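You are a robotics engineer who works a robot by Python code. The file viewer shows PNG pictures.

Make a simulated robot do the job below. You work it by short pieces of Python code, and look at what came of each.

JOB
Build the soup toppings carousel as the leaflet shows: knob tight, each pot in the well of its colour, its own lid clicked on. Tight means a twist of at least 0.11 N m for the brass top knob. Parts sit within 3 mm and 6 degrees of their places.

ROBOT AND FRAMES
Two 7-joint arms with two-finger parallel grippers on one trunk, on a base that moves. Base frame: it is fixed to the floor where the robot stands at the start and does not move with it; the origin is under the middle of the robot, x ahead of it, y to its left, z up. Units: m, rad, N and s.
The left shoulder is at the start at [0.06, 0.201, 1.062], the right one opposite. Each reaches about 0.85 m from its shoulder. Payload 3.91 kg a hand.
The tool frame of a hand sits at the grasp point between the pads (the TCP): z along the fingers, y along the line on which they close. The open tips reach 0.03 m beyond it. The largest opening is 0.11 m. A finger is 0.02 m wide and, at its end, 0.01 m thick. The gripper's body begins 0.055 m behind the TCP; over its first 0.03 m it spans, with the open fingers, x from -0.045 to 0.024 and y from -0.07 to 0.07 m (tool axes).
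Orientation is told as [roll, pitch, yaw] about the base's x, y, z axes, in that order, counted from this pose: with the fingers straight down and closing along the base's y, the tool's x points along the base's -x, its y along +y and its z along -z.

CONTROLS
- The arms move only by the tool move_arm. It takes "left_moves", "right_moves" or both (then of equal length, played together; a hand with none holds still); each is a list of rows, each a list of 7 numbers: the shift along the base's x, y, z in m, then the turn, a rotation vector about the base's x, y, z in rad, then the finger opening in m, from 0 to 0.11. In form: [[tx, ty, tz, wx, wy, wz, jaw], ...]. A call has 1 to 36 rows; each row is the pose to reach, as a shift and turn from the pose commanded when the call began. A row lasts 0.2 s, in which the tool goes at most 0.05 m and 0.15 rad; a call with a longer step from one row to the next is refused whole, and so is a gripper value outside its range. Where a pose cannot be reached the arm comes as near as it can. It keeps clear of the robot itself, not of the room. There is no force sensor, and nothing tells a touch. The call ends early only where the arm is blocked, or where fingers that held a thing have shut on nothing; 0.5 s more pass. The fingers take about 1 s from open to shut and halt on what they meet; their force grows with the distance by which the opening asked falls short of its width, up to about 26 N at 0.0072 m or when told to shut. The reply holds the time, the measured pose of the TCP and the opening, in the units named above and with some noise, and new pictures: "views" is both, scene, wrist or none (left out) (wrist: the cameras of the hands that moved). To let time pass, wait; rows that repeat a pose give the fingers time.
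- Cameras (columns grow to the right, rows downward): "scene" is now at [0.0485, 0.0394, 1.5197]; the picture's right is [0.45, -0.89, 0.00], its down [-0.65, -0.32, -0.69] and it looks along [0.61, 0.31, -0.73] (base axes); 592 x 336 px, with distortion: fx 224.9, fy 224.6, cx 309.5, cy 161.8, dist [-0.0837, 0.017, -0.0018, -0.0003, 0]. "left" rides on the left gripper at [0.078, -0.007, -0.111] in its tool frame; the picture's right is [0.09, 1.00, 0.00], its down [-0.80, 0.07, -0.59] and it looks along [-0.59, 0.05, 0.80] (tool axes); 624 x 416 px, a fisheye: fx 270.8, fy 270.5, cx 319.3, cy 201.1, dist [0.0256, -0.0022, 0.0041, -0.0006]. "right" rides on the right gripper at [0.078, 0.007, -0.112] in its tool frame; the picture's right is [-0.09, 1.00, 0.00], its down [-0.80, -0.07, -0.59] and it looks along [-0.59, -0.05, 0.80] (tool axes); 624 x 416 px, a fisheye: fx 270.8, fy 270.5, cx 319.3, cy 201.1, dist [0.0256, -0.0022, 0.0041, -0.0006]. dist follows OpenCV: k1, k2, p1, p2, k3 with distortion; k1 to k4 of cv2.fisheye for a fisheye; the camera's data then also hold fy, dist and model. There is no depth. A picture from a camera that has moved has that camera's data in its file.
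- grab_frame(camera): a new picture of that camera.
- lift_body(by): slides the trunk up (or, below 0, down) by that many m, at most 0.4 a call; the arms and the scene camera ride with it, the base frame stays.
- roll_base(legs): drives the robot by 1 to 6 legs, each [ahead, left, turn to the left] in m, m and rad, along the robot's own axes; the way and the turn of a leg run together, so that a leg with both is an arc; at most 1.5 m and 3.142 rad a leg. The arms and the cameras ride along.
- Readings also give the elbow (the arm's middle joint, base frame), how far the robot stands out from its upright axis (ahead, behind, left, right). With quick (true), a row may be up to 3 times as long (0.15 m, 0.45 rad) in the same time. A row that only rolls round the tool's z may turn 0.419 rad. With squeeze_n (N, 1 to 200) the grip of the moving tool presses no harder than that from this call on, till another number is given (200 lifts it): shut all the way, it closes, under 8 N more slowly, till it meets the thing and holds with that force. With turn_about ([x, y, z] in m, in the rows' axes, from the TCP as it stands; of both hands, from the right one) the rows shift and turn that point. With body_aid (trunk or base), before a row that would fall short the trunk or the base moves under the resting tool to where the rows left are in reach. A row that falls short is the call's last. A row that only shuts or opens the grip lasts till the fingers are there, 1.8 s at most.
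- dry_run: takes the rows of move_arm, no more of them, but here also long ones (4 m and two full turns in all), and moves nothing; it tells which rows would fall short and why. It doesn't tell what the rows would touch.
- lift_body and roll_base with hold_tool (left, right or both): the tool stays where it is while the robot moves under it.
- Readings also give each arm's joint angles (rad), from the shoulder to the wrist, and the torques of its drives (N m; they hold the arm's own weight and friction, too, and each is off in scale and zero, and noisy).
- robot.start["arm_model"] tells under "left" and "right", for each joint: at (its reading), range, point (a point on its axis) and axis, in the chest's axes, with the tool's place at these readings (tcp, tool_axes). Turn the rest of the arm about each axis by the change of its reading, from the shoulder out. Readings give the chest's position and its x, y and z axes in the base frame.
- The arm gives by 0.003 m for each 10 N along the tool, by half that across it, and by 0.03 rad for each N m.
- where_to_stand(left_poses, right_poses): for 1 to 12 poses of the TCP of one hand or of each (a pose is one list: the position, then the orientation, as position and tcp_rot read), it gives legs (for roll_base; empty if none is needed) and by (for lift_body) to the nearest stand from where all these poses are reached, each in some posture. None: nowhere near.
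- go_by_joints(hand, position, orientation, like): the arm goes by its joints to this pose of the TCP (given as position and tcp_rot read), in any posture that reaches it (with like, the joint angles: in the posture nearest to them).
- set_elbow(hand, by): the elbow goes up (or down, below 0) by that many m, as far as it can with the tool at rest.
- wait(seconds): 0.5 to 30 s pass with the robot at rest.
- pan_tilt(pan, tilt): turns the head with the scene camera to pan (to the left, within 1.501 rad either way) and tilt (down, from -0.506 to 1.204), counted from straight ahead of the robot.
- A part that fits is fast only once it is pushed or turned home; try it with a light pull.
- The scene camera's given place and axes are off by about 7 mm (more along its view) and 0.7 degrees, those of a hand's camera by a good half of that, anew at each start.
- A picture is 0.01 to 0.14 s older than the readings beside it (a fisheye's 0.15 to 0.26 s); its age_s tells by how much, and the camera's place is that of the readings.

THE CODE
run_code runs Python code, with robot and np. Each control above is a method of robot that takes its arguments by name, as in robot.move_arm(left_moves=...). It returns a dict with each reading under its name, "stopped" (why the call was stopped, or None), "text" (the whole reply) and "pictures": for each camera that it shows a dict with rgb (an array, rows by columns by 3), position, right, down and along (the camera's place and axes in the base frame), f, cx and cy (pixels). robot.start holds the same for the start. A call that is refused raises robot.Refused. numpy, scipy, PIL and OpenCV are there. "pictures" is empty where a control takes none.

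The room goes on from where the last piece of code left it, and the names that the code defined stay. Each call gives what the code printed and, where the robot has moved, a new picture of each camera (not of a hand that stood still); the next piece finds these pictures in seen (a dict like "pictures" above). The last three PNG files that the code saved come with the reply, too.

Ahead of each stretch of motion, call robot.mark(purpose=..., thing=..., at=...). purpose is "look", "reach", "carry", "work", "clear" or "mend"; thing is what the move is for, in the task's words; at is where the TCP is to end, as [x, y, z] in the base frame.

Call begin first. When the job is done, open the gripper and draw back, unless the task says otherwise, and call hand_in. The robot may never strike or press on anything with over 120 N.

Request:
begin()

```text
The code runs in /workdir/runs/start0.
t: 0.0
left_position: [0.3033, 0.4161, 1.0434]
left_tcp_rot: [0.0, 0.001, 0.0]
left_width: 0.1099
left_joint angles: [0.487, -0.065, -0.028, 1.922, -0.339, 1.129, -0.393]
left_joint torques: [-1.27, -6.94, 1.91, -5.34, 0.03, -0.03, -0.05]
left_elbow: [0.0402, 0.3084, 1.3808]
right_position: [0.3772, 0.0011, 1.1166]
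right_tcp_rot: [0.0, -0.001, -0.001]
right_width: 0.1099
right_joint angles: [-0.445, 0.443, 0.375, 1.59, -0.403, 1.414, 0.927]
right_joint torques: [-4.15, -13.38, 2.7, -4.39, 0.08, 0.0, 0.0]
right_elbow: [0.1905, -0.2482, 1.3676]
trunk travel left (down, up): [-0.506, 0.084]
robot x, y, heading: [0.0016, 0.0006, 0.002]
stands out: [0.43, 0.287, 0.487, 0.318]
chest position: [0.0019, -0.0002, 1.063]
chest axes: [[1.0, 0.0, -0.0012], [0.0, 1.0, -0.0008], [0.0012, 0.0008, 1.0]]
head pan, tilt: [0.463, 0.812]
at 0 s; pictures: scene, right, left
```

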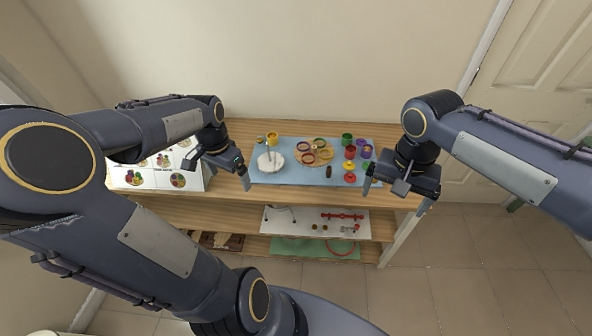

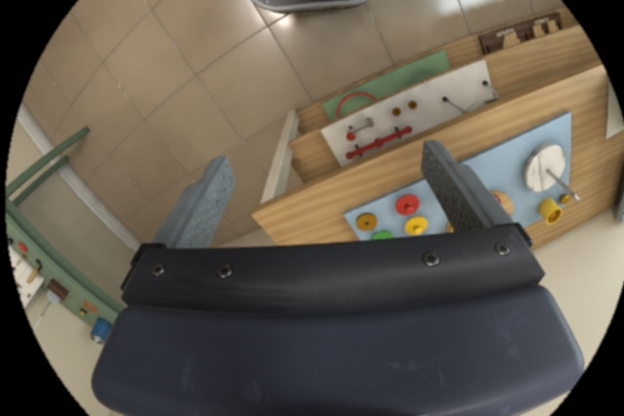

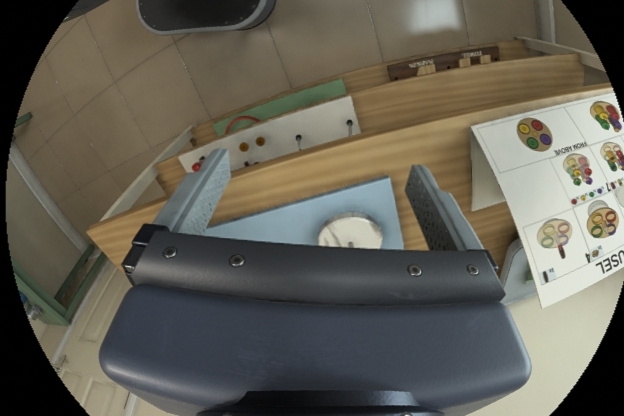

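```python
import cv2
from PIL import Image
print(robot.start.keys())
print(robot.start['arm_model'])
P=robot.start['pictures']
for k,v in P.items(): print(k,{a:b for a,b in v.items() if a!='rgb'})
def save(name,img,box=None,s=1):
    im=Image.fromarray(img)
    if box: im=im.crop(box)
    if s!=1: im=im.resize((int(im.width*s),int(im.height*s)),Image.LANCZOS)
    im.save(name+'.png')
save('a',P['scene']['rgb'],(230,115,400,205),8)
save('b',P['left']['rgb'],(450,70,624,320),5)
save('c',P['scene']['rgb'],(90,115,230,205),8)
```

```text
dict_keys(['stopped', 'text', 't', 'left_position', 'left_tcp_rot', 'left_width', 'left_joint angles', 'left_joint torques', 'left_elbow', 'right_position', 'right_tcp_rot', 'right_width', 'right_joint angles', 'right_joint torques', 'right_elbow', 'trunk travel left (down, up)', 'robot x, y, heading', 'stands out', 'chest position', 'chest axes', 'head pan, tilt', 'pictures', 'arm_model'])
{'left': {'at': [0.4866, -0.06475, -0.02827, 1.92091, -0.33894, 1.12993, -0.3934], 'range': [[-2.25147, 2.25147], [-1.46608, 2.05949], [-2.56563, 2.56563], [0.03491, 2.6529], [-2.86234, 2.86234], [-2.00713, 2.00713], [-3.00197, 3.00197]], 'point': [[0.0589, 0.1455, -0.1508], [0.0587, 0.2006, 0.0005], [0.0528, 0.2323, 0.0966], [0.039, 0.3064, 0.3209], [0.1225, 0.341, 0.2784], [0.2998, 0.4147, 0.1882], [0.2999, 0.4148, 0.1182]], 'axis': [[-0.0011, 0.3422, 0.9397], [-0.4673, 0.8306, -0.303], [0.0583, -0.313, -0.948], [-0.4921, 0.8172, -0.3001], [-0.8359, -0.3472, 0.4251], [-0.3832, 0.9237, 0.0009], [-0.0012, -0.0015, 1.0]], 'slides': [False, False, False, False, False, False, False], 'tcp': [0.3001, 0.415, -0.0168], 'tool_axes': [[-1.0, 0.0002, -0.0012], [0.0002, 1.0, 0.0015], [0.0012, 0.0015, -1.0]]}, 'right': {'at': [-0.44523, 0.44384, 0.37455, 1.59017, -0.40247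, 1.41337, 0.92729], 'range': [[-2.25147, 2.25147], [-1.46608, 2.05949], [-2.56563, 2.56563], [0.03491, 2.6529], [-2.86234, 2.86234], [-2.00713, 2.00713], [-3.00197, 3.00197]], 'point': [[0.0589, -0.1469, -0.151], [0.0587, -0.2022, 0.0001], [0.0979, -0.2161, 0.0926], [0.1893, -0.2484, 0.3085], [0.2486, -0.1696, 0.293], [0.3745, -0.002, 0.2603], [0.3747, -0.0019, 0.1903]], 'axis': [[0.0011, 0.3436, -0.9391], [-0.4311, 0.8475, 0.3096], [0.3864, -0.1367, 0.9122], [-0.6995, 0.6012, 0.3864], [0.5936, 0.7898, -0.1544], [-0.7995, 0.6007, -0.0006], [0.0019, 0.0015, -1.0]], 'slides': [False, False, False, False, False, False, False], 'tcp': [0.3749, -0.0017, 0.0553], 'tool_axes': [[-1.0, 0.0008, -0.0019], [0.0008, 1.0, 0.0015], [0.0019, 0.0015, -1.0]]}}
scene {'position': array([0.0485, 0.0394, 1.5197]), 'right': array([ 4.464e-01, -8.948e-01,  2.000e-04]), 'down': array([-0.65  , -0.3244, -0.6872]), 'along': array([ 0.615 ,  0.3066, -0.7265]), 'f': 224.9, 'cx': 309.5, 'cy': 161.8, 'fy': 224.6, 'dist': array([-0.0837,  0.017 , -0.0018, -0.0003,  0.    ]), 'model': 'radial', 'age_s': 0.078}
right {'position': array([0.2996, 0.0085, 1.2278]), 'right': array([8.84e-02, 9.96e-01, 2.00e-04]), 'down': array([ 0.8013, -0.0713,  0.594 ]), 'along': array([ 0.5917, -0.0523, -0.8045]), 'f': 270.8, 'cx': 319.3, 'cy': 201.1, 'fy': 270.5, 'dist': array([ 0.0256, -0.0022,  0.0041, -0.0006]), 'model': 'fisheye', 'age_s': 0.234}
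left {'position': array([0.2248, 0.41  , 1.1553]), 'right': array([-8.580e-02,  9.963e-01, -8.000e-04]), 'down': array([0.8012, 0.0694, 0.5943]), 'along': array([ 0.5922,  0.0504, -0.8042]), 'f': 270.8, 'cx': 319.3, 'cy': 201.1, 'fy': 270.5, 'dist': array([ 0.0256, -0.0022,  0.0041, -0.0006]), 'model': 'fisheye', 'age_s': 0.201}
at 0 s; pictures: a.png, b.png, c.png
```

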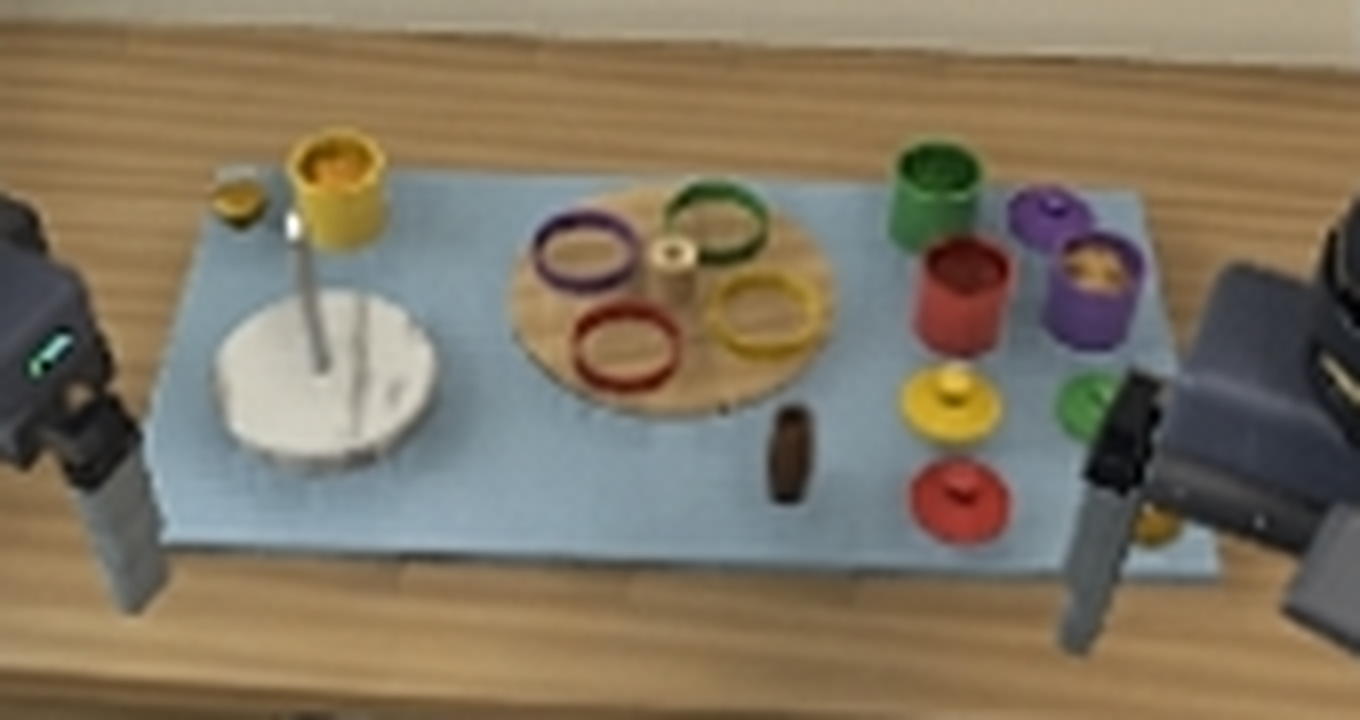

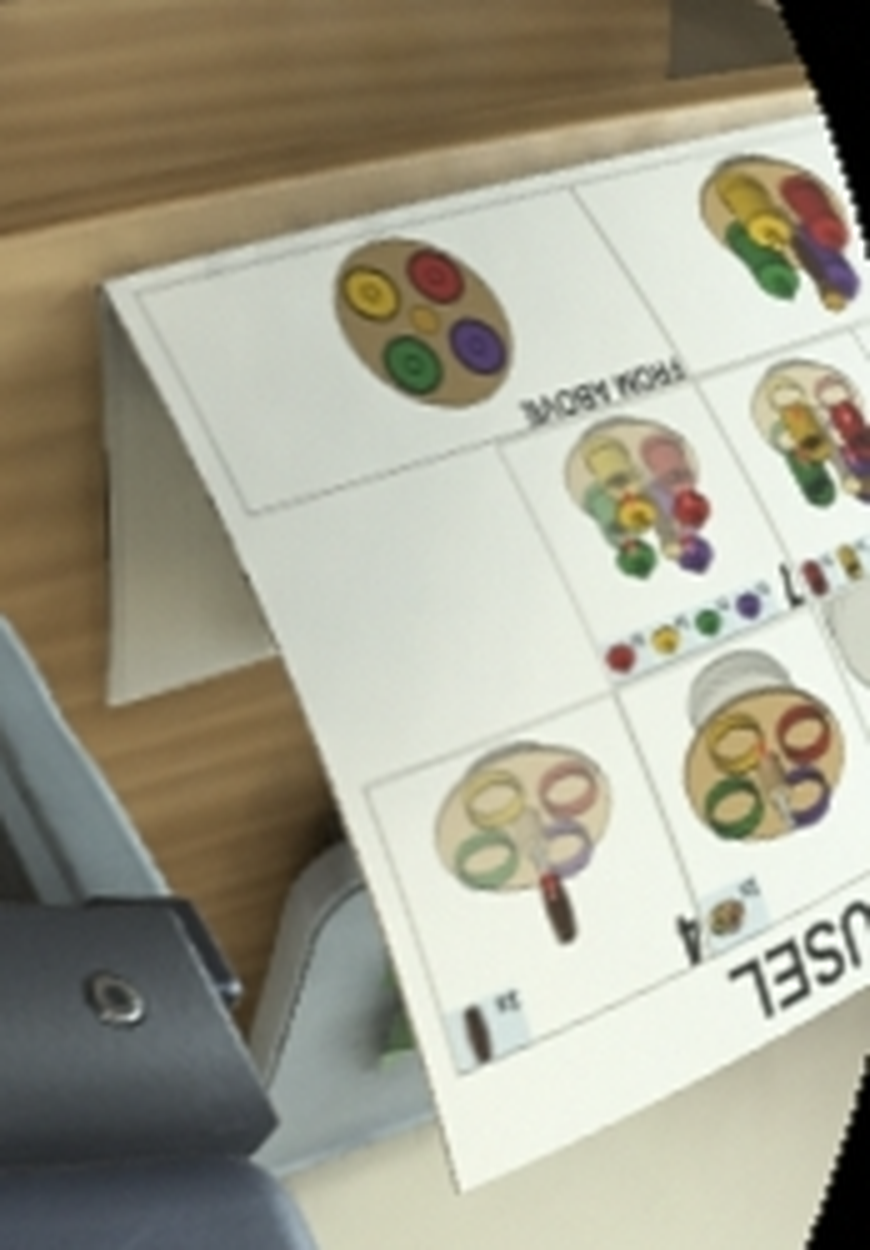

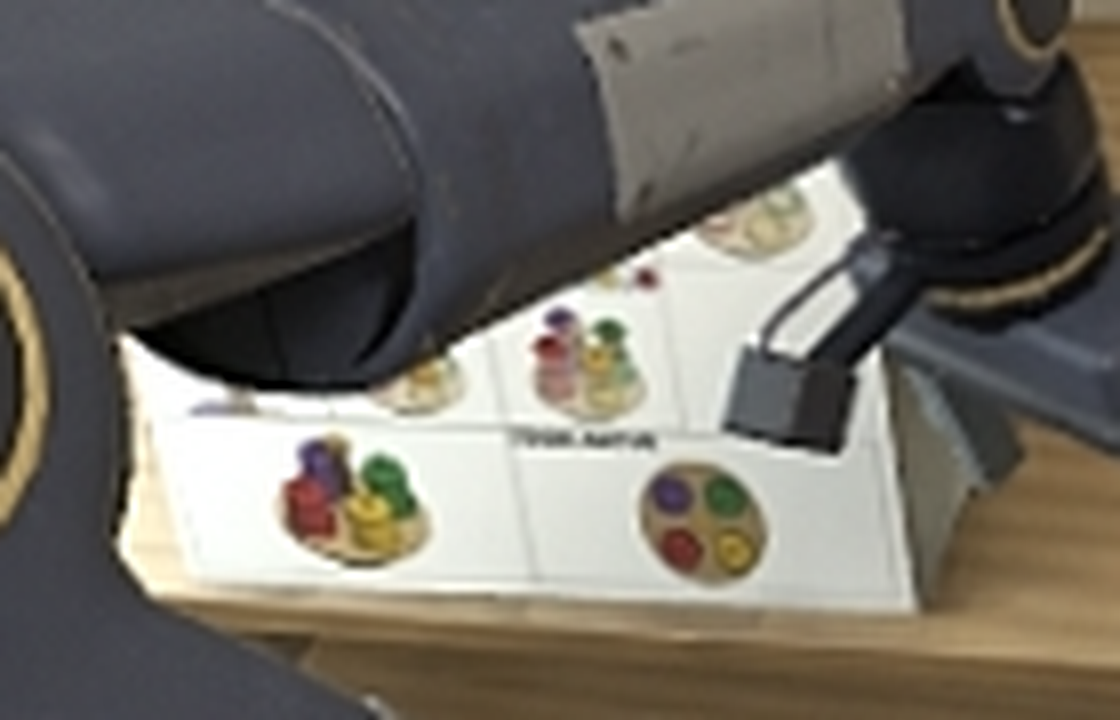

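```python
from scipy.spatial.transform import Rotation as Rot
from scipy.optimize import least_squares
def Kof(c): return np.array([[c['f'],0,c['cx']],[0,c['fy'],c['cy']],[0,0,1.]])
def Rof(c): return np.stack([c['right'],c['down'],c['along']],1)
def rays(c,uv):
    uv=np.array(uv,float).reshape(-1,1,2)
    if c['model']=='fisheye':
        x=(uv[:,0,0]-c['cx'])/c['f']; y=(uv[:,0,1]-c['cy'])/c['fy']
        td=np.hypot(x,y); th=td.copy(); k=c['dist']
        for i in range(20):
            t2=th*th
            th=th-(th*(1+k[0]*t2+k[1]*t2**2+k[2]*t2**3+k[3]*t2**4)-td)/(1+3*k[0]*t2+5*k[1]*t2**2+7*k[2]*t2**3+9*k[3]*t2**4)
        s=np.sin(th)/np.maximum(td,1e-9)
        d=np.stack([x*s,y*s,np.cos(th)],1)
    else:
        n=cv2.undistortPointsIter(uv,Kof(c),np.array(c['dist']),None,None,(3,50,1e-9))[:,0]
        d=np.c_[n,np.ones(len(n))]; d/=np.linalg.norm(d,axis=1)[:,None]
    return d@Rof(c).T
def proj(c,X):
    X=np.array(X,float).reshape(-1,3)
    p=(X-c['position'])@Rof(c); k=c['dist']
    if c['model']=='fisheye':
        r=np.hypot(p[:,0],p[:,1]); th=np.arctan2(r,p[:,2]); t2=th*th
        td=th*(1+k[0]*t2+k[1]*t2**2+k[2]*t2**3+k[3]*t2**4); s=td/np.maximum(r,1e-12)
        return np.stack([c['f']*p[:,0]*s+c['cx'],c['fy']*p[:,1]*s+c['cy']],1)
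    x=p[:,0]/p[:,2]; y=p[:,1]/p[:,2]; r2=x*x+y*y; g=1+k[0]*r2+k[1]*r2**2+k[4]*r2**3
    xd=x*g+2*k[2]*x*y+k[3]*(r2+2*x*x); yd=y*g+k[2]*(r2+2*y*y)+2*k[3]*x*y
    return np.stack([c['f']*xd+c['cx'],c['fy']*yd+c['cy']],1)
def onz(c,uv,z):
    d=rays(c,uv); t=(z-c['position'][2])/d[:,2]
    return np.squeeze(c['position']+d*t[:,None])
def tri(obs):
    A=np.zeros((3,3));b=np.zeros(3)
    for c,uv in obs:
        d=rays(c,uv)[0]; M=np.eye(3)-np.outer(d,d); A+=M; b+=M@c['position']
    X=np.linalg.solve(A,b)
    return X,[np.round(proj(c,X)[0]-uv,1) for c,uv in obs]
np.set_printoptions(precision=4,suppress=True,linewidth=150)
S,L,R=P['scene'],P['left'],P['right']
print('mat near left',tri([(S,(247.5,182.5)),(L,(390,177)),(R,(571,113))]))
print('mat near right',tri([(S,(382,186.5)),(R,(344,214))]))
print('base',tri([(S,(270,161)),(R,(547,170))]))
print('rod top',tri([(S,(266.3,142.5)),(R,(577,198))]))
print('leaflet br',tri([(S,(204,191)),(L,(470.5,126.5))]))
print('red lid',tri([(S,(350,175.5)),(R,(409,206))]))
save('a',R['rgb'],(330,90,624,260),5)
save('b',L['rgb'],(200,150,480,280),5)
```

```text
mat near left (array([0.4355, 0.5317, 0.7963]), [array([-3.4,  0.2]), array([-5.3,  1.3]), array([-1.8,  1.6])])
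mat near right (array([0.5681, 0.0233, 0.9074]), [array([-0.4,  1.1]), array([0.3, 2.5])])
base (array([0.5607, 0.4837, 0.8248]), [array([-0.2,  0.9]), array([0.4, 1.7])])
rod top (array([0.5621, 0.487 , 0.9276]), [array([-0.3,  1. ]), array([0.2, 2. ])])
leaflet br (array([0.3271, 0.6492, 0.7979]), [array([ 0.2, -0.1]), array([ 0.4, -0.4])])
red lid (array([0.6076, 0.1462, 0.8545]), [array([-0.4,  1.6]), array([0.7, 3.5])])
at 0 s; pictures: a.png, b.png
```

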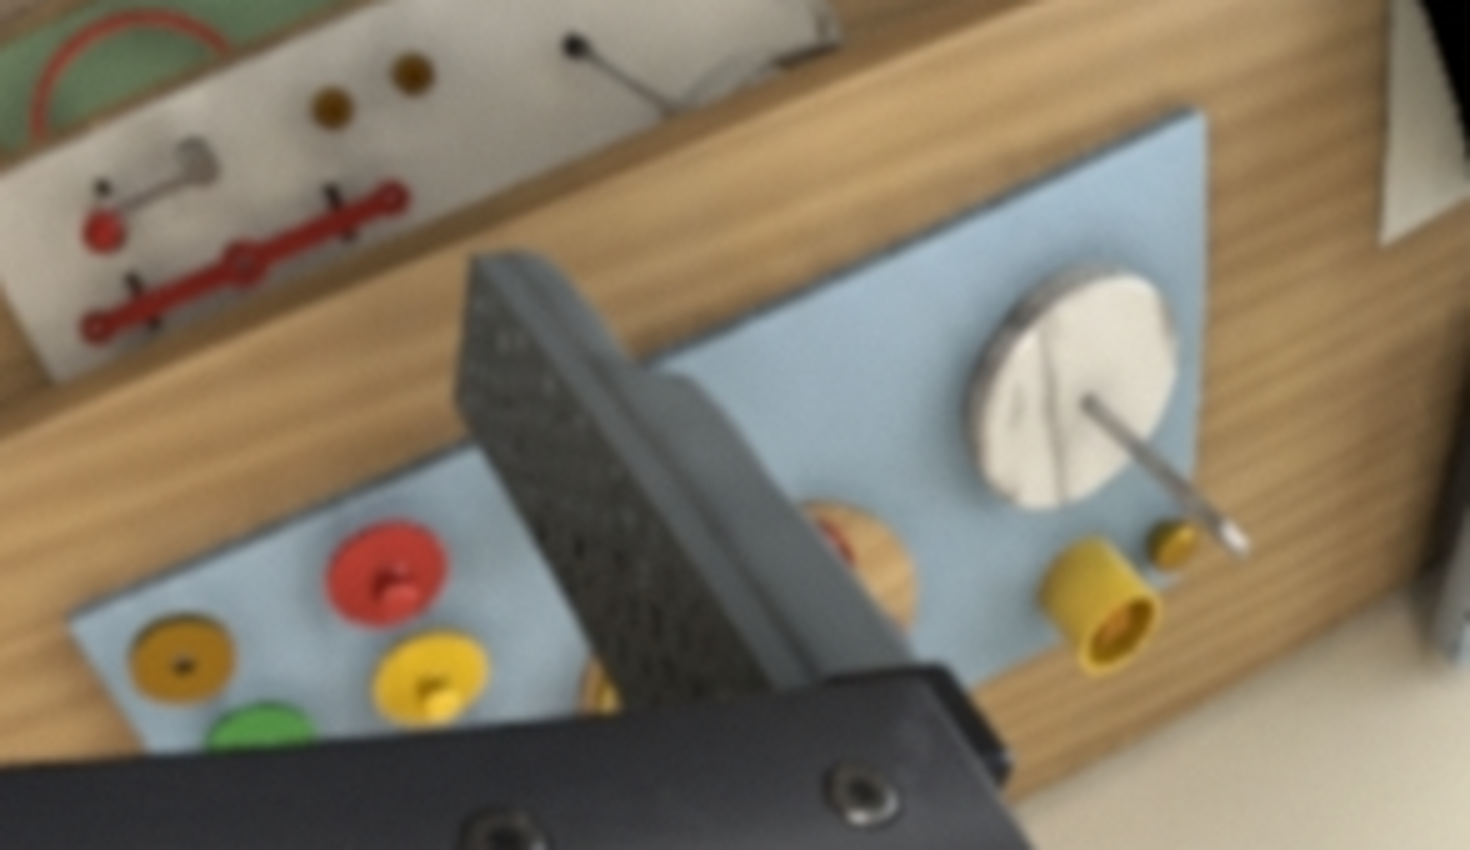

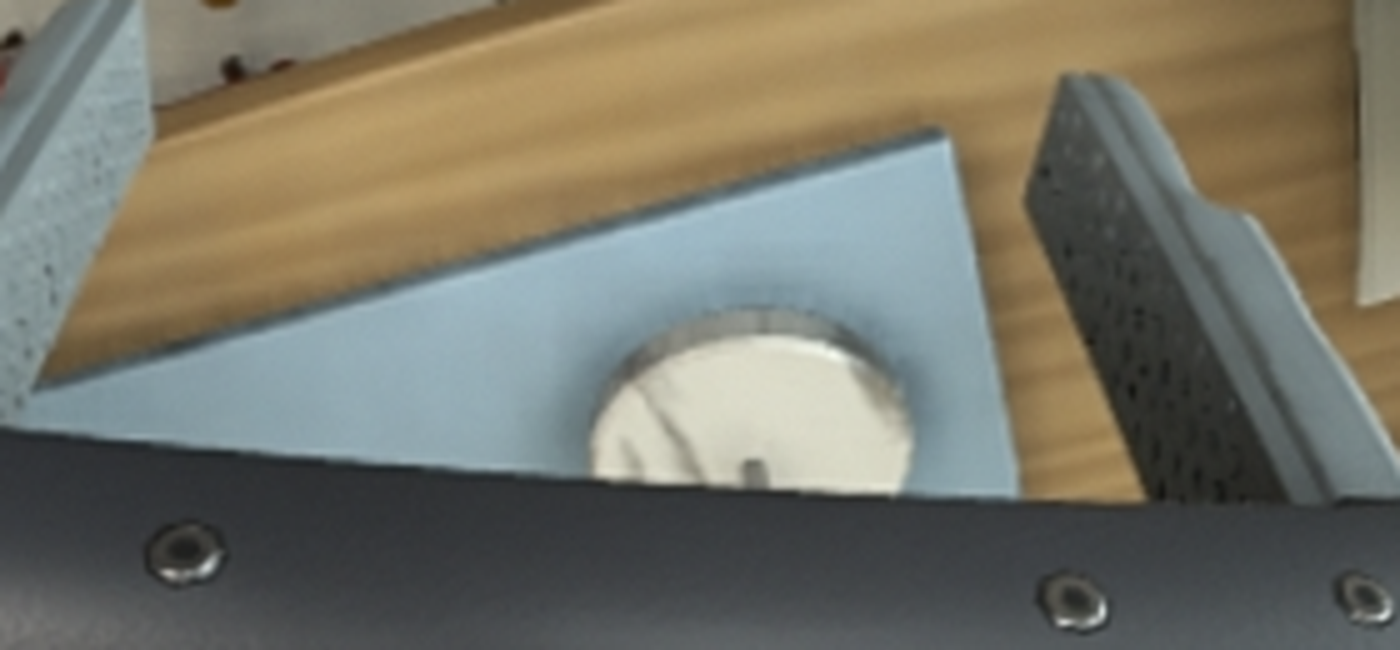

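```python
def A(x,y): return (230+x/8-0.5,115+y/8-0.5)
for n,uv,z in [('mat nl',A(135,540),.803),('mat nr',A(1220,575),.803),('mat fl',A(222,168),.803),('mat fr',A(1142,192),.803),
 ('base',A(322,370),.82),('tray',A(672,300),.81),('sleeve',A(790,490),.803),('knob',A(238,205),.815),('ypot',A(345,222),.803),('gpot',A(933,225),.803),('rpot',A(960,325),.803),('ppot',A(1088,320),.803),
 ('plid',A(1050,220),.81),('ylid',A(950,405),.81),('glid',A(1105,407),.81),('rlid',A(960,500),.81),('washer',A(1148,520),.805),
 ('edge1',(210,199),.8),('edge2',(400,207),.8),('corner',(420,209),.8),('back1',(235,118),.8),('back2',(395,123),.8),('leaf bl',(114,187),.8),('leaf br',(204,191),.8)]:
    print(n,onz(S,uv,z))
print(onz(R,[(571,113),(344,214),(252,213),(366.5,222),(407,205)],.803))
print(onz(L,[(390,177),(87,232),(470.5,126.5),(610,90),(430,122),(250,168)],.803))
```

```text
mat nl [0.4389 0.521  0.803 ]
mat nr [0.6633 0.0208 0.803 ]
mat fl [0.7002 0.6539 0.803 ]
mat fr [0.9333 0.1368 0.803 ]
base [0.5698 0.4908 0.82  ]
tray [0.7121 0.35   0.81  ]
sleeve [0.6185 0.2367 0.803 ]
knob [0.6654 0.6147 0.815 ]
ypot [0.6918 0.5576 0.803 ]
gpot [0.8466 0.2415 0.803 ]
rpot [0.7732 0.1984 0.803 ]
ppot [0.8098 0.1342 0.803 ]
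plid [0.8745 0.1784 0.81  ]
ylid [0.7059 0.1812 0.81  ]
glid [0.7419 0.1055 0.81  ]
rlid [0.6456 0.154  0.81  ]
washer [0.6801 0.0633 0.805 ]
edge1 [0.3079 0.5988 0.8   ]
edge2 [ 0.5998 -0.0657  0.8   ]
corner [ 0.624  -0.1369  0.8   ]
back1 [0.771  0.8553 0.8   ]
back2 [1.1179 0.0611 0.8   ]
leaf bl [0.1585 1.012  0.8   ]
leaf br [0.3255 0.6478 0.8   ]
[[ 0.4294  0.528   0.803 ]
 [ 0.6489  0.0279  0.803 ]
 [ 0.6301 -0.1597  0.803 ]
 [ 0.675   0.0745  0.803 ]
 [ 0.6377  0.158   0.803 ]]
[[ 0.4284  0.5374  0.803 ]
 [ 0.624  -0.1141  0.803 ]
 [ 0.3265  0.6453  0.803 ]
 [ 0.1826  0.9463  0.803 ]
 [ 0.3311  0.5769  0.803 ]
 [ 0.431   0.3219  0.803 ]]
at 0 s; pictures: none, as the robot has not moved
```

```python
H=0.41
U=np.array([np.cos(H),np.sin(H),0]);V=np.array([-np.sin(H),np.cos(H),0]);Z=np.array([0,0,1.])
TM=np.stack([U,V,Z],1)
def T(X): return np.array(X)@TM   # base->table
def B(x): return np.array(x)@TM.T
def onplane(c,uv,n,d0):
    d=rays(c,uv); t=(d0-c['position']@n)/(d@n); return np.squeeze(c['position']+d*t[:,None])
print(T(onplane(L,[(470.5,126.5),(542,308),(471,210)],V,0.463)))
for z in (0.2,0.3,0.35):
    print(z,onz(L,[(140,15),(165,33),(220,32),(265,22),(274,5)],z),onz(R,[(255,3),(280,13),(320,11),(365,5)],z))
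save('a',L['rgb'],(110,0,310,60),6)
save('b',R['rgb'],(220,0,420,60),6)
print(T(onz(S,[(380,268),(75,330)],0)),T(onz(R,[(293,110)],0)))
save('c',S['rgb'],None,2.5)
```

```text
[[0.558  0.463  0.8003]
 [0.6893 0.463  1.0389]
 [0.7269 0.463  0.8007]]
0.2 [[ 0.1508 -0.2469  0.2   ]
 [ 0.2335 -0.1413  0.2   ]
 [ 0.2473  0.0738  0.2   ]
 [ 0.2155  0.2299  0.2   ]
 [ 0.1567  0.2568  0.2   ]] [[ 0.1794 -0.2056  0.2   ]
 [ 0.2311 -0.1226  0.2   ]
 [ 0.2402  0.0165  0.2   ]
 [ 0.2263  0.1744  0.2   ]]
0.3 [[ 0.1586 -0.1781  0.3   ]
 [ 0.2326 -0.0836  0.3   ]
 [ 0.2449  0.109   0.3   ]
 [ 0.2165  0.2487  0.3   ]
 [ 0.1638  0.2729  0.3   ]] [[ 0.1911 -0.1848  0.3   ]
 [ 0.2378 -0.1098  0.3   ]
 [ 0.2459  0.0157  0.3   ]
 [ 0.2334  0.1583  0.3   ]]
0.35 [[ 0.1624 -0.1437  0.35  ]
 [ 0.2322 -0.0547  0.35  ]
 [ 0.2437  0.1266  0.35  ]
 [ 0.217   0.2581  0.35  ]
 [ 0.1674  0.2809  0.35  ]] [[ 0.1969 -0.1744  0.35  ]
 [ 0.2411 -0.1034  0.35  ]
 [ 0.2488  0.0153  0.35  ]
 [ 0.237   0.1502  0.35  ]]
[[ 0.5609 -0.4199  0.    ]
 [ 0.0797  1.3735  0.    ]] [ 0.5525 -0.4     0.    ]
at 0 s; pictures: a.png, b.png, c.png
```

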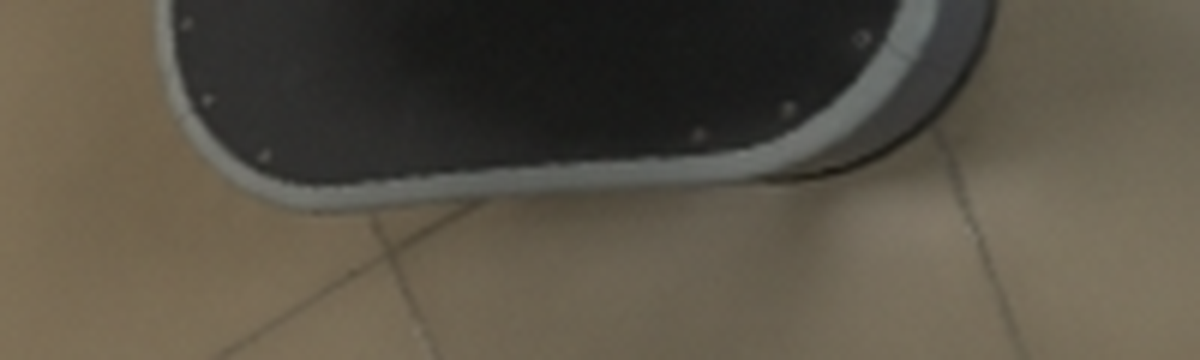

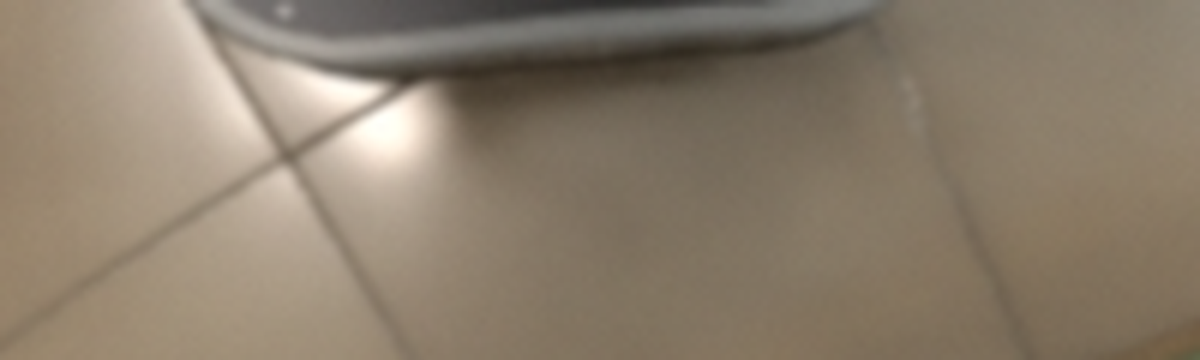

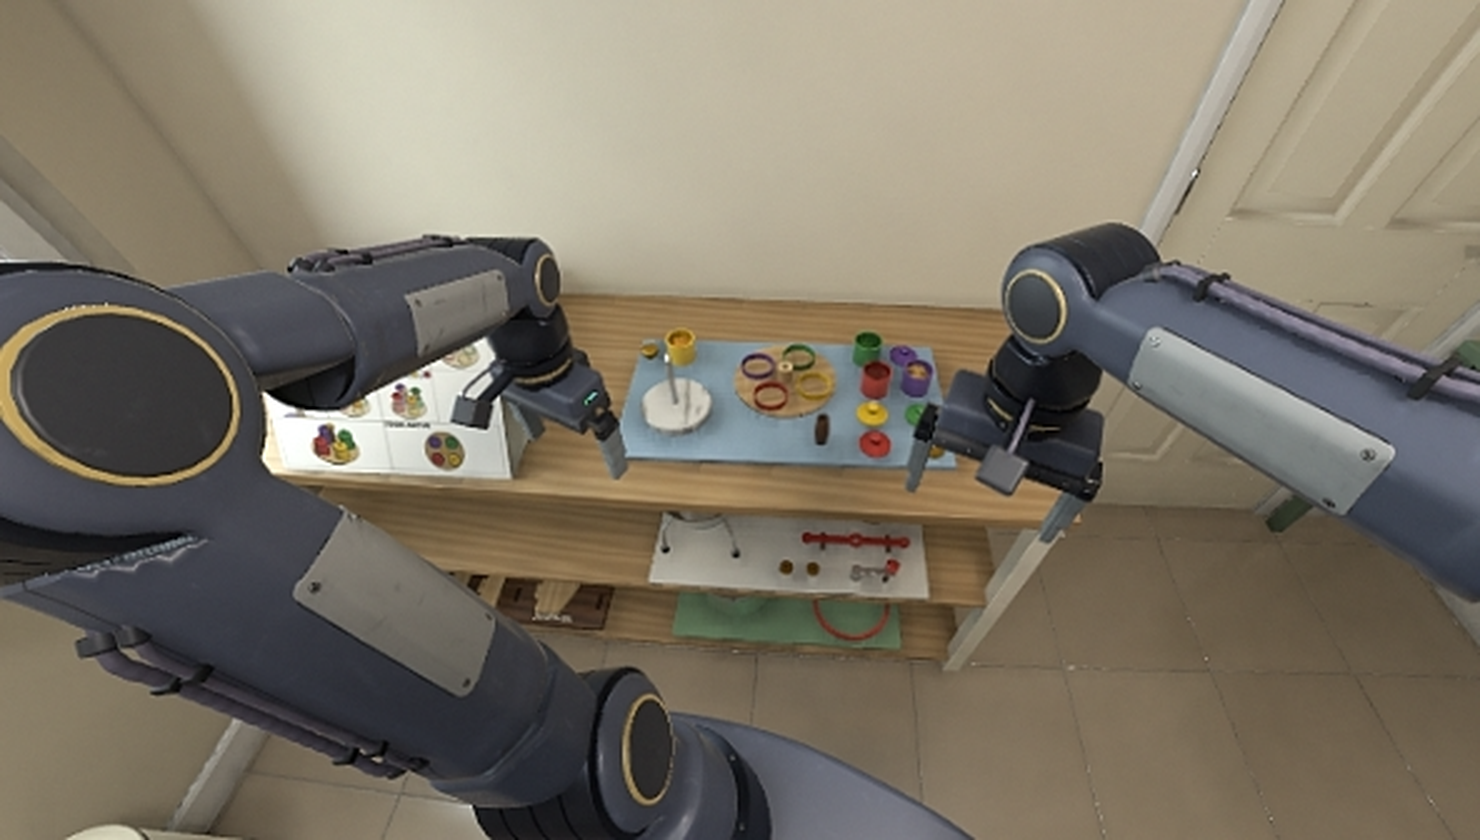

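```python
import copy
def avg(cam,n=6):
    fr=[robot.grab_frame(camera=cam) for i in range(n)]
    ps=[f['pictures'][cam] for f in fr]
    c=dict(ps[-1]); c['rgb']=np.mean([p['rgb'].astype(float) for p in ps],0).round().astype(np.uint8)
    c['position']=np.mean([p['position'] for p in ps],0)
    M=np.mean([Rof(p) for p in ps],0); u_,s_,vt=np.linalg.svd(M); M=u_@vt
    c['right'],c['down'],c['along']=M.T; c['cam']=cam
    c['raw']=[{k:v for k,v in f.items() if k!='pictures'} for f in fr]
    return c
V0={k:avg(k) for k in ('scene','left','right')}
print(V0['left']['raw'][-1])
tgt=B([0.235,0.10,0])[:2]
h=H/2; al=np.array([[np.cos(h),np.sin(h)],[-np.sin(h),np.cos(h)]])@tgt/(np.sin(h)/h)
print(al)
robot.mark(purpose='reach',thing='carousel parts on the mat',at=B([0.612,0.10,1.117]).tolist())
r=robot.roll_base(legs=[[float(al[0]),float(al[1]),H]])
print(r['text'])
```

```text
{'stopped': None, 'text': 'taken', 'taken': ''}
[0.2112 0.1468]
t: 2.2
left_position: [0.2909, 0.6894, 1.0443]
left_tcp_rot: [-0.002, 0.003, 0.407]
left_width: 0.1099
left_joint angles: [0.487, -0.063, -0.03, 1.918, -0.339, 1.133, -0.394]
left_joint torques: [-1.23, -6.94, 2.01, -5.45, 0.02, 0.01, -0.07]
left_elbow: [0.0931, 0.4856, 1.3855]
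right_position: [0.5247, 0.3378, 1.1158]
right_tcp_rot: [-0.002, 0.0, 0.407]
right_width: 0.1099
right_joint angles: [-0.445, 0.445, 0.374, 1.588, -0.403, 1.415, 0.927]
right_joint torques: [-3.79, -13.66, 2.79, -5.03, 0.11, 0.03, -0.01]
right_elbow: [0.4522, 0.0377, 1.3707]
trunk travel left (down, up): [-0.506, 0.084]
robot x, y, heading: [0.1793, 0.1897, 0.404]
stands out: [0.431, 0.287, 0.487, 0.317]
chest position: [0.1775, 0.1895, 1.0608]
chest axes: [[0.9184, 0.3957, -0.0014], [-0.3957, 0.9184, -0.001], [0.0009, 0.0015, 1.0]]
head pan, tilt: [0.463, 0.812]
at 2 s; pictures: scene, right, left
```

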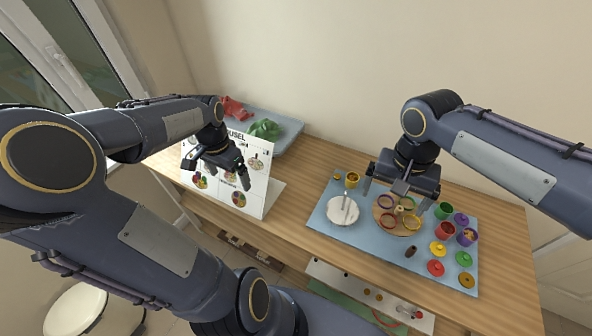

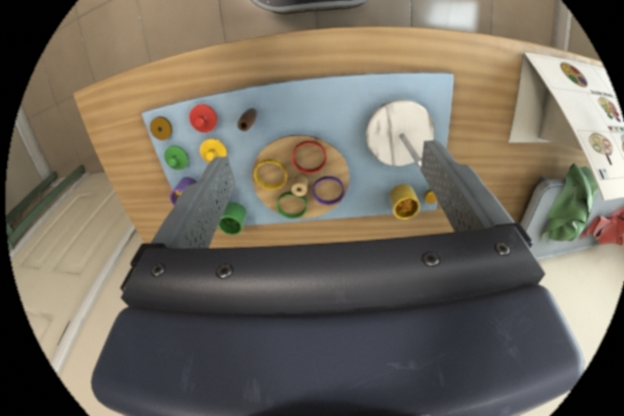

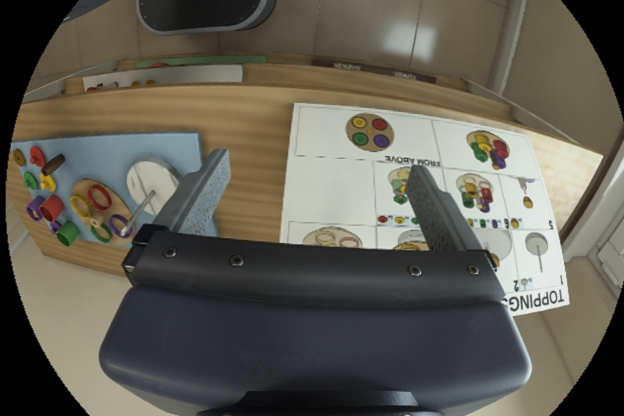

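```python
last=r
V1={k:avg(k,8) for k in ('scene','left','right')}
def render(c,Xs):
    h,w=Xs.shape[:2]; uv=proj(c,Xs.reshape(-1,3)).reshape(h,w,2).astype(np.float32)
    return cv2.remap(c['rgb'],uv[...,0],uv[...,1],cv2.INTER_CUBIC)
def leaf(c):
    p0=np.array([0.558,0.463,0.8003]);p1=np.array([0.6893,0.463,1.0389]);e=(p1-p0)/np.linalg.norm(p1-p0)
    a,b=np.meshgrid(np.arange(0.43,-0.02,-0.0003),np.arange(0.30,-0.02,-0.0003))
    return render(c,B(p0+a[...,None]*np.array([0,1,0])+b[...,None]*e))
save('a',leaf(V1['left']))
save('b',leaf(V0['left']))
save('c',V1['right']['rgb'][::-1,::-1].copy(),(160,170,490,350),5)
```

```text
at 2 s; pictures: a.png, b.png, c.png
```

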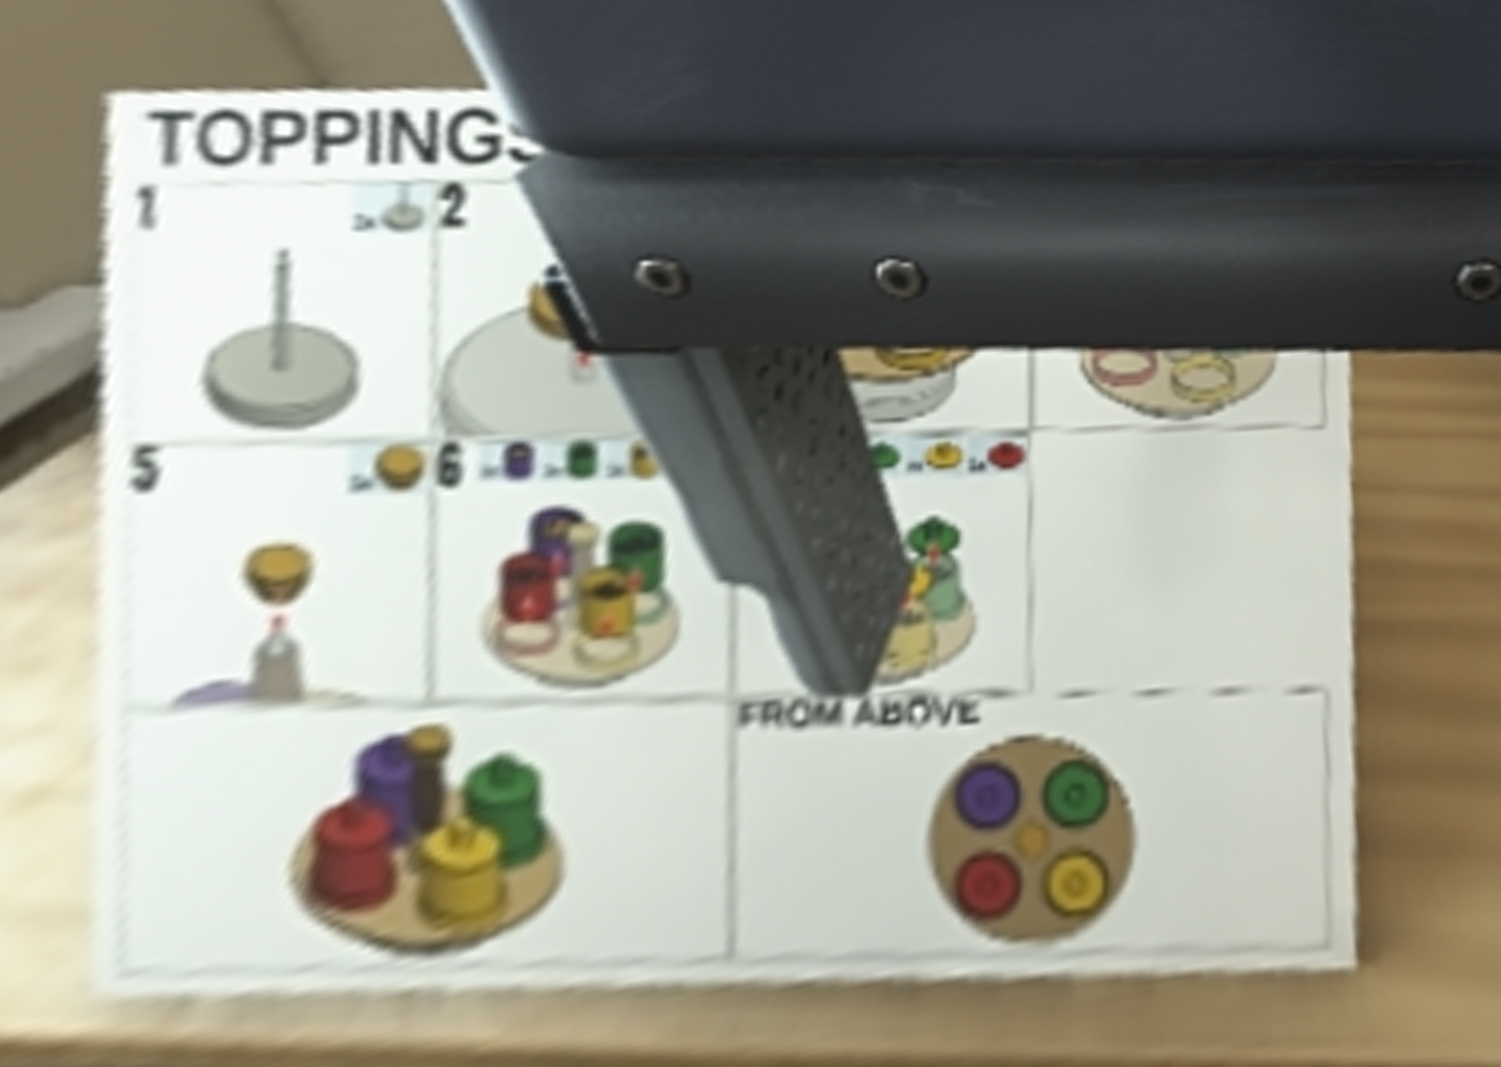

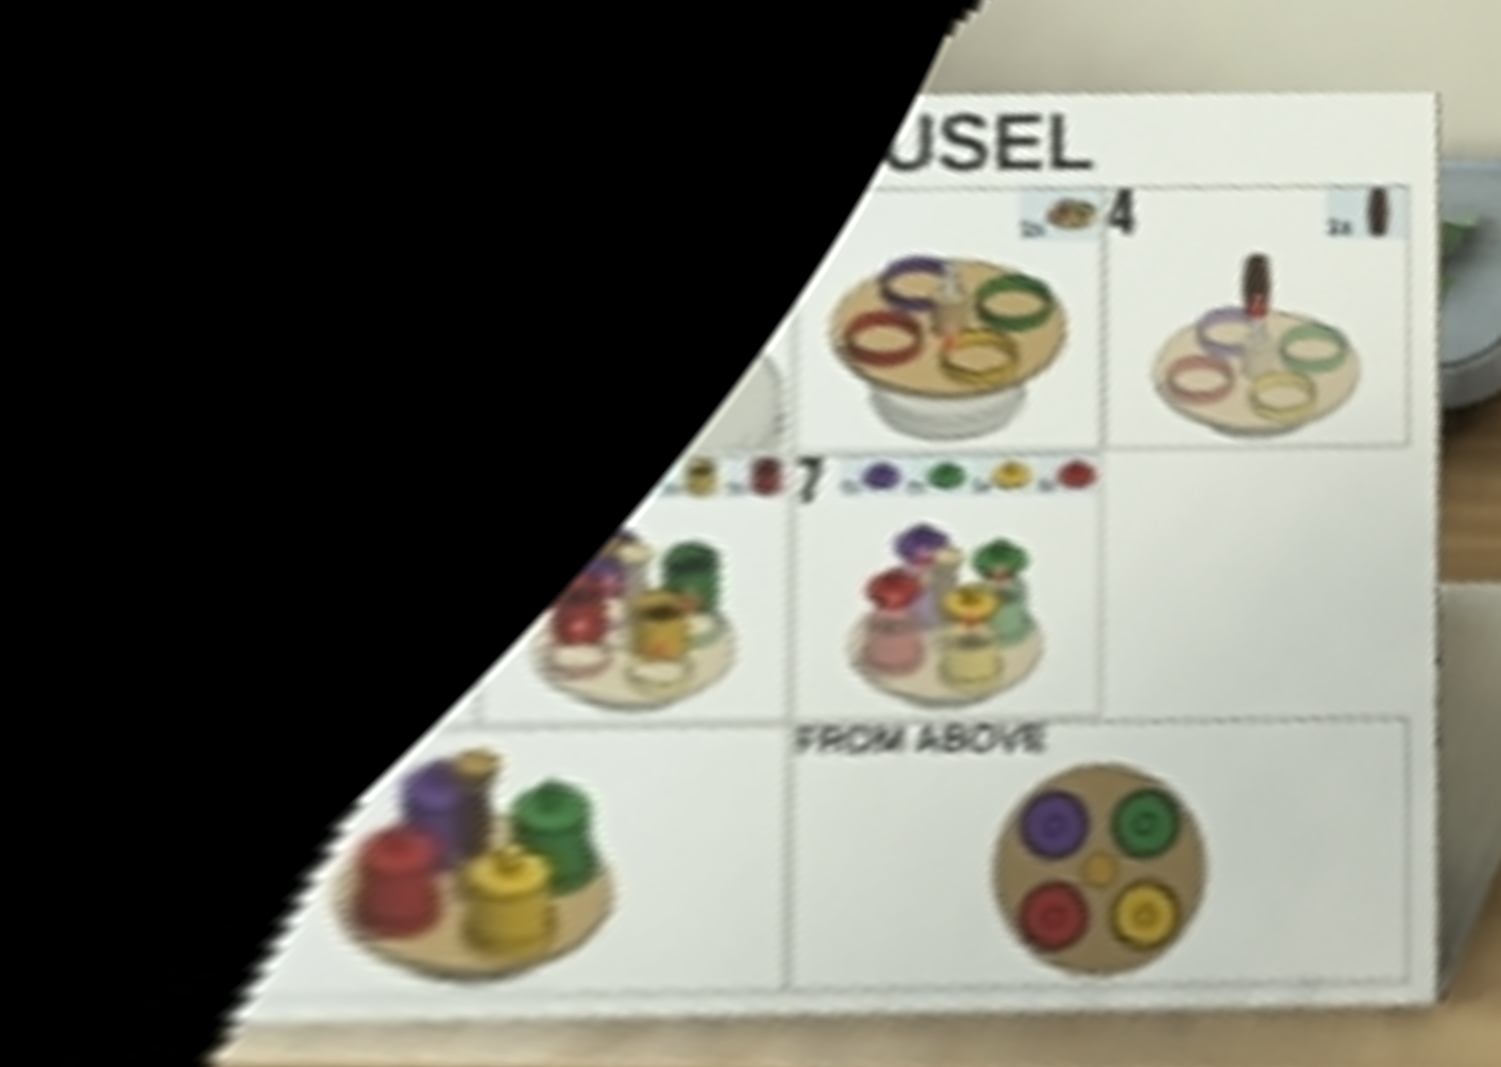

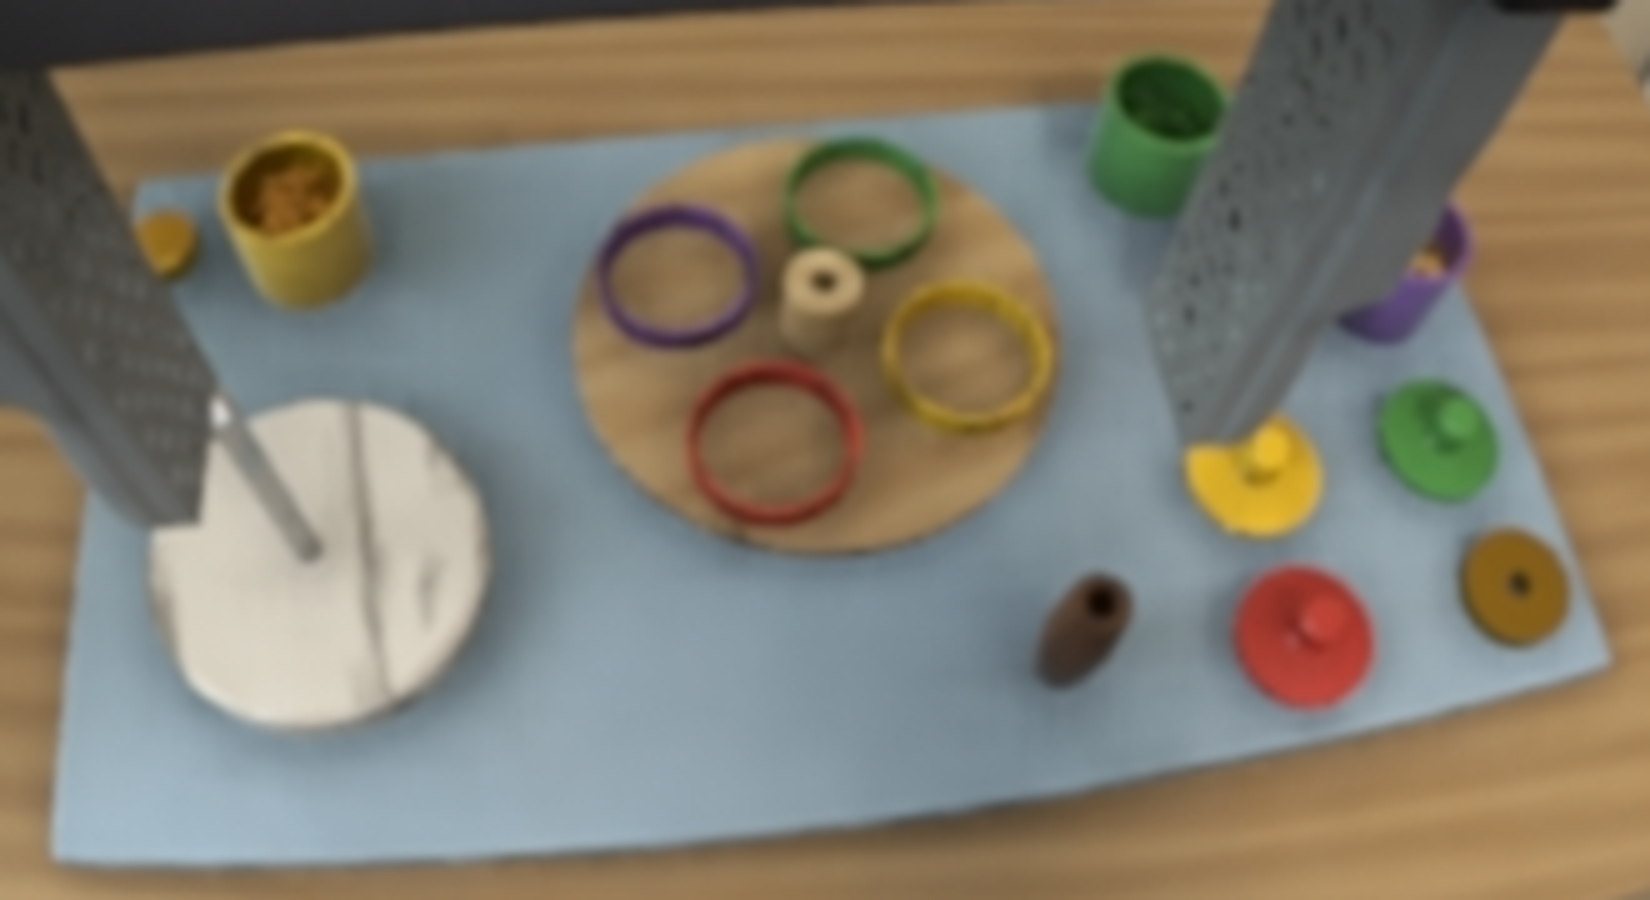

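```python
from PIL import ImageDraw
def zoom(name,c,box,s,pts=[],curves=[],grid=10,gamma=1.0):
    img=c['rgb'] if isinstance(c,dict) else c
    if gamma!=1: img=(255*(img/255.)**gamma).astype(np.uint8)
    im=Image.fromarray(img).crop(box); im=im.resize((im.width*s,im.height*s),Image.BICUBIC); d=ImageDraw.Draw(im)
    f=lambda p:((p[0]-box[0]+.5)*s,(p[1]-box[1]+.5)*s)
    if grid:
        for x in range(-(-box[0]//grid)*grid,box[2],grid):
            X=f((x,0))[0]; d.line([(X,0),(X,8)],fill='cyan'); d.text((X+2,8),str(x),fill='cyan')
            for y in range(-(-box[1]//grid)*grid,box[3],grid):
                Y=f((x,y))[1]; d.ellipse([X-1,Y-1,X+1,Y+1],fill='cyan')
        for y in range(-(-box[1]//grid)*grid,box[3],grid):
            Y=f((0,y))[1]; d.line([(0,Y),(8,Y)],fill='cyan'); d.text((10,Y-5),str(y),fill='cyan')
    for p in pts:
        X,Y=f(p); d.line([(X-6,Y),(X+6,Y)],fill='magenta'); d.line([(X,Y-6),(X,Y+6)],fill='magenta')
    for i,cv in enumerate(curves): d.line([f(p) for p in cv],fill=['magenta','lime','white','blue'][i%4])
    if name: im.save(name+'.png')
    return im
def side(name,ims):
    W=sum(i.width for i in ims);Hh=max(i.height for i in ims);o=Image.new('RGB',(W,Hh));x=0
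    for i in ims:o.paste(i,(x,0));x+=i.width
    o.save(name+'.png')
R0=np.diag([-1.,1,-1])
def toolR(rpy): return Rot.from_euler('xyz',rpy).as_matrix()@R0
MNT={}
for h in ('left','right'):
    ms=[];ps=[]
    for rr,c in ((robot.start,V0[h]),(last,V1[h])):
        Rt=toolR(rr[h+'_tcp_rot']); ms.append(Rt.T@Rof(c)); ps.append(Rt.T@(c['position']-rr[h+'_position']))
    print(h,ps,ms)
    Rt=toolR(robot.start[h+'_tcp_rot']);print(Rt.T@(P[h]['position']-robot.start[h+'_position']))
    MNT[h]=(np.mean(ps,0),Rot.from_matrix(ms).mean().as_matrix())
for i in range(4):
    p=robot.grab_frame(camera='right')['pictures']['right'];print(p['position'],p['along'],p['right'])
def toolcam(c,h):
    d=dict(c); d['position']=MNT[h][0]; d['right'],d['down'],d['along']=MNT[h][1].T; return d
for n,h in zip('ab',('left','right')):
    tc=toolcam(V0[h],h)
    cs=[proj(tc,[[.01,s*.055,-.02],[.01,s*.055,.03],[-.01,s*.055,.03],[-.01,s*.055,-.02]]) for s in (1,-1)]
    side(n,[zoom(None,tc,(160,130,250,260),8,curves=cs),zoom(None,tc,(400,130,500,260),8,curves=cs)])
```

```text
left [array([ 0.0786, -0.0061, -0.1118]), array([ 0.077 , -0.005 , -0.1099])] [array([[ 0.0858, -0.8006, -0.593 ],
       [ 0.9963,  0.0694,  0.0504],
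       [ 0.0008, -0.5951,  0.8036]]), array([[ 0.0862, -0.8008, -0.5927],
       [ 0.9963,  0.069 ,  0.0516],
       [-0.0004, -0.595 ,  0.8037]])]
[ 0.0786 -0.0061 -0.1118]
right [array([ 0.0775,  0.0073, -0.1113]), array([ 0.0764,  0.0069, -0.1123])] [array([[-0.0874, -0.802 , -0.5909],
       [ 0.9962, -0.0705, -0.0517],
       [-0.0002, -0.5932,  0.8051]]), array([[-0.0892, -0.8012, -0.5917],
       [ 0.996 , -0.0723, -0.0523],
       [-0.0008, -0.594 ,  0.8045]])]
[ 0.0775  0.0073 -0.1113]
[0.4517 0.3141 1.2281] [ 0.5647  0.1847 -0.8044] [-0.3123  0.9499 -0.0012]
[0.4517 0.3141 1.2281] [ 0.5647  0.1847 -0.8044] [-0.3123  0.9499 -0.0012]
[0.4517 0.3141 1.2281] [ 0.5647  0.1847 -0.8044] [-0.3123  0.9499 -0.0012]
[0.4517 0.3141 1.2281] [ 0.5647  0.1847 -0.8044] [-0.3123  0.9499 -0.0012]
at 2 s; pictures: a.png, b.png
```

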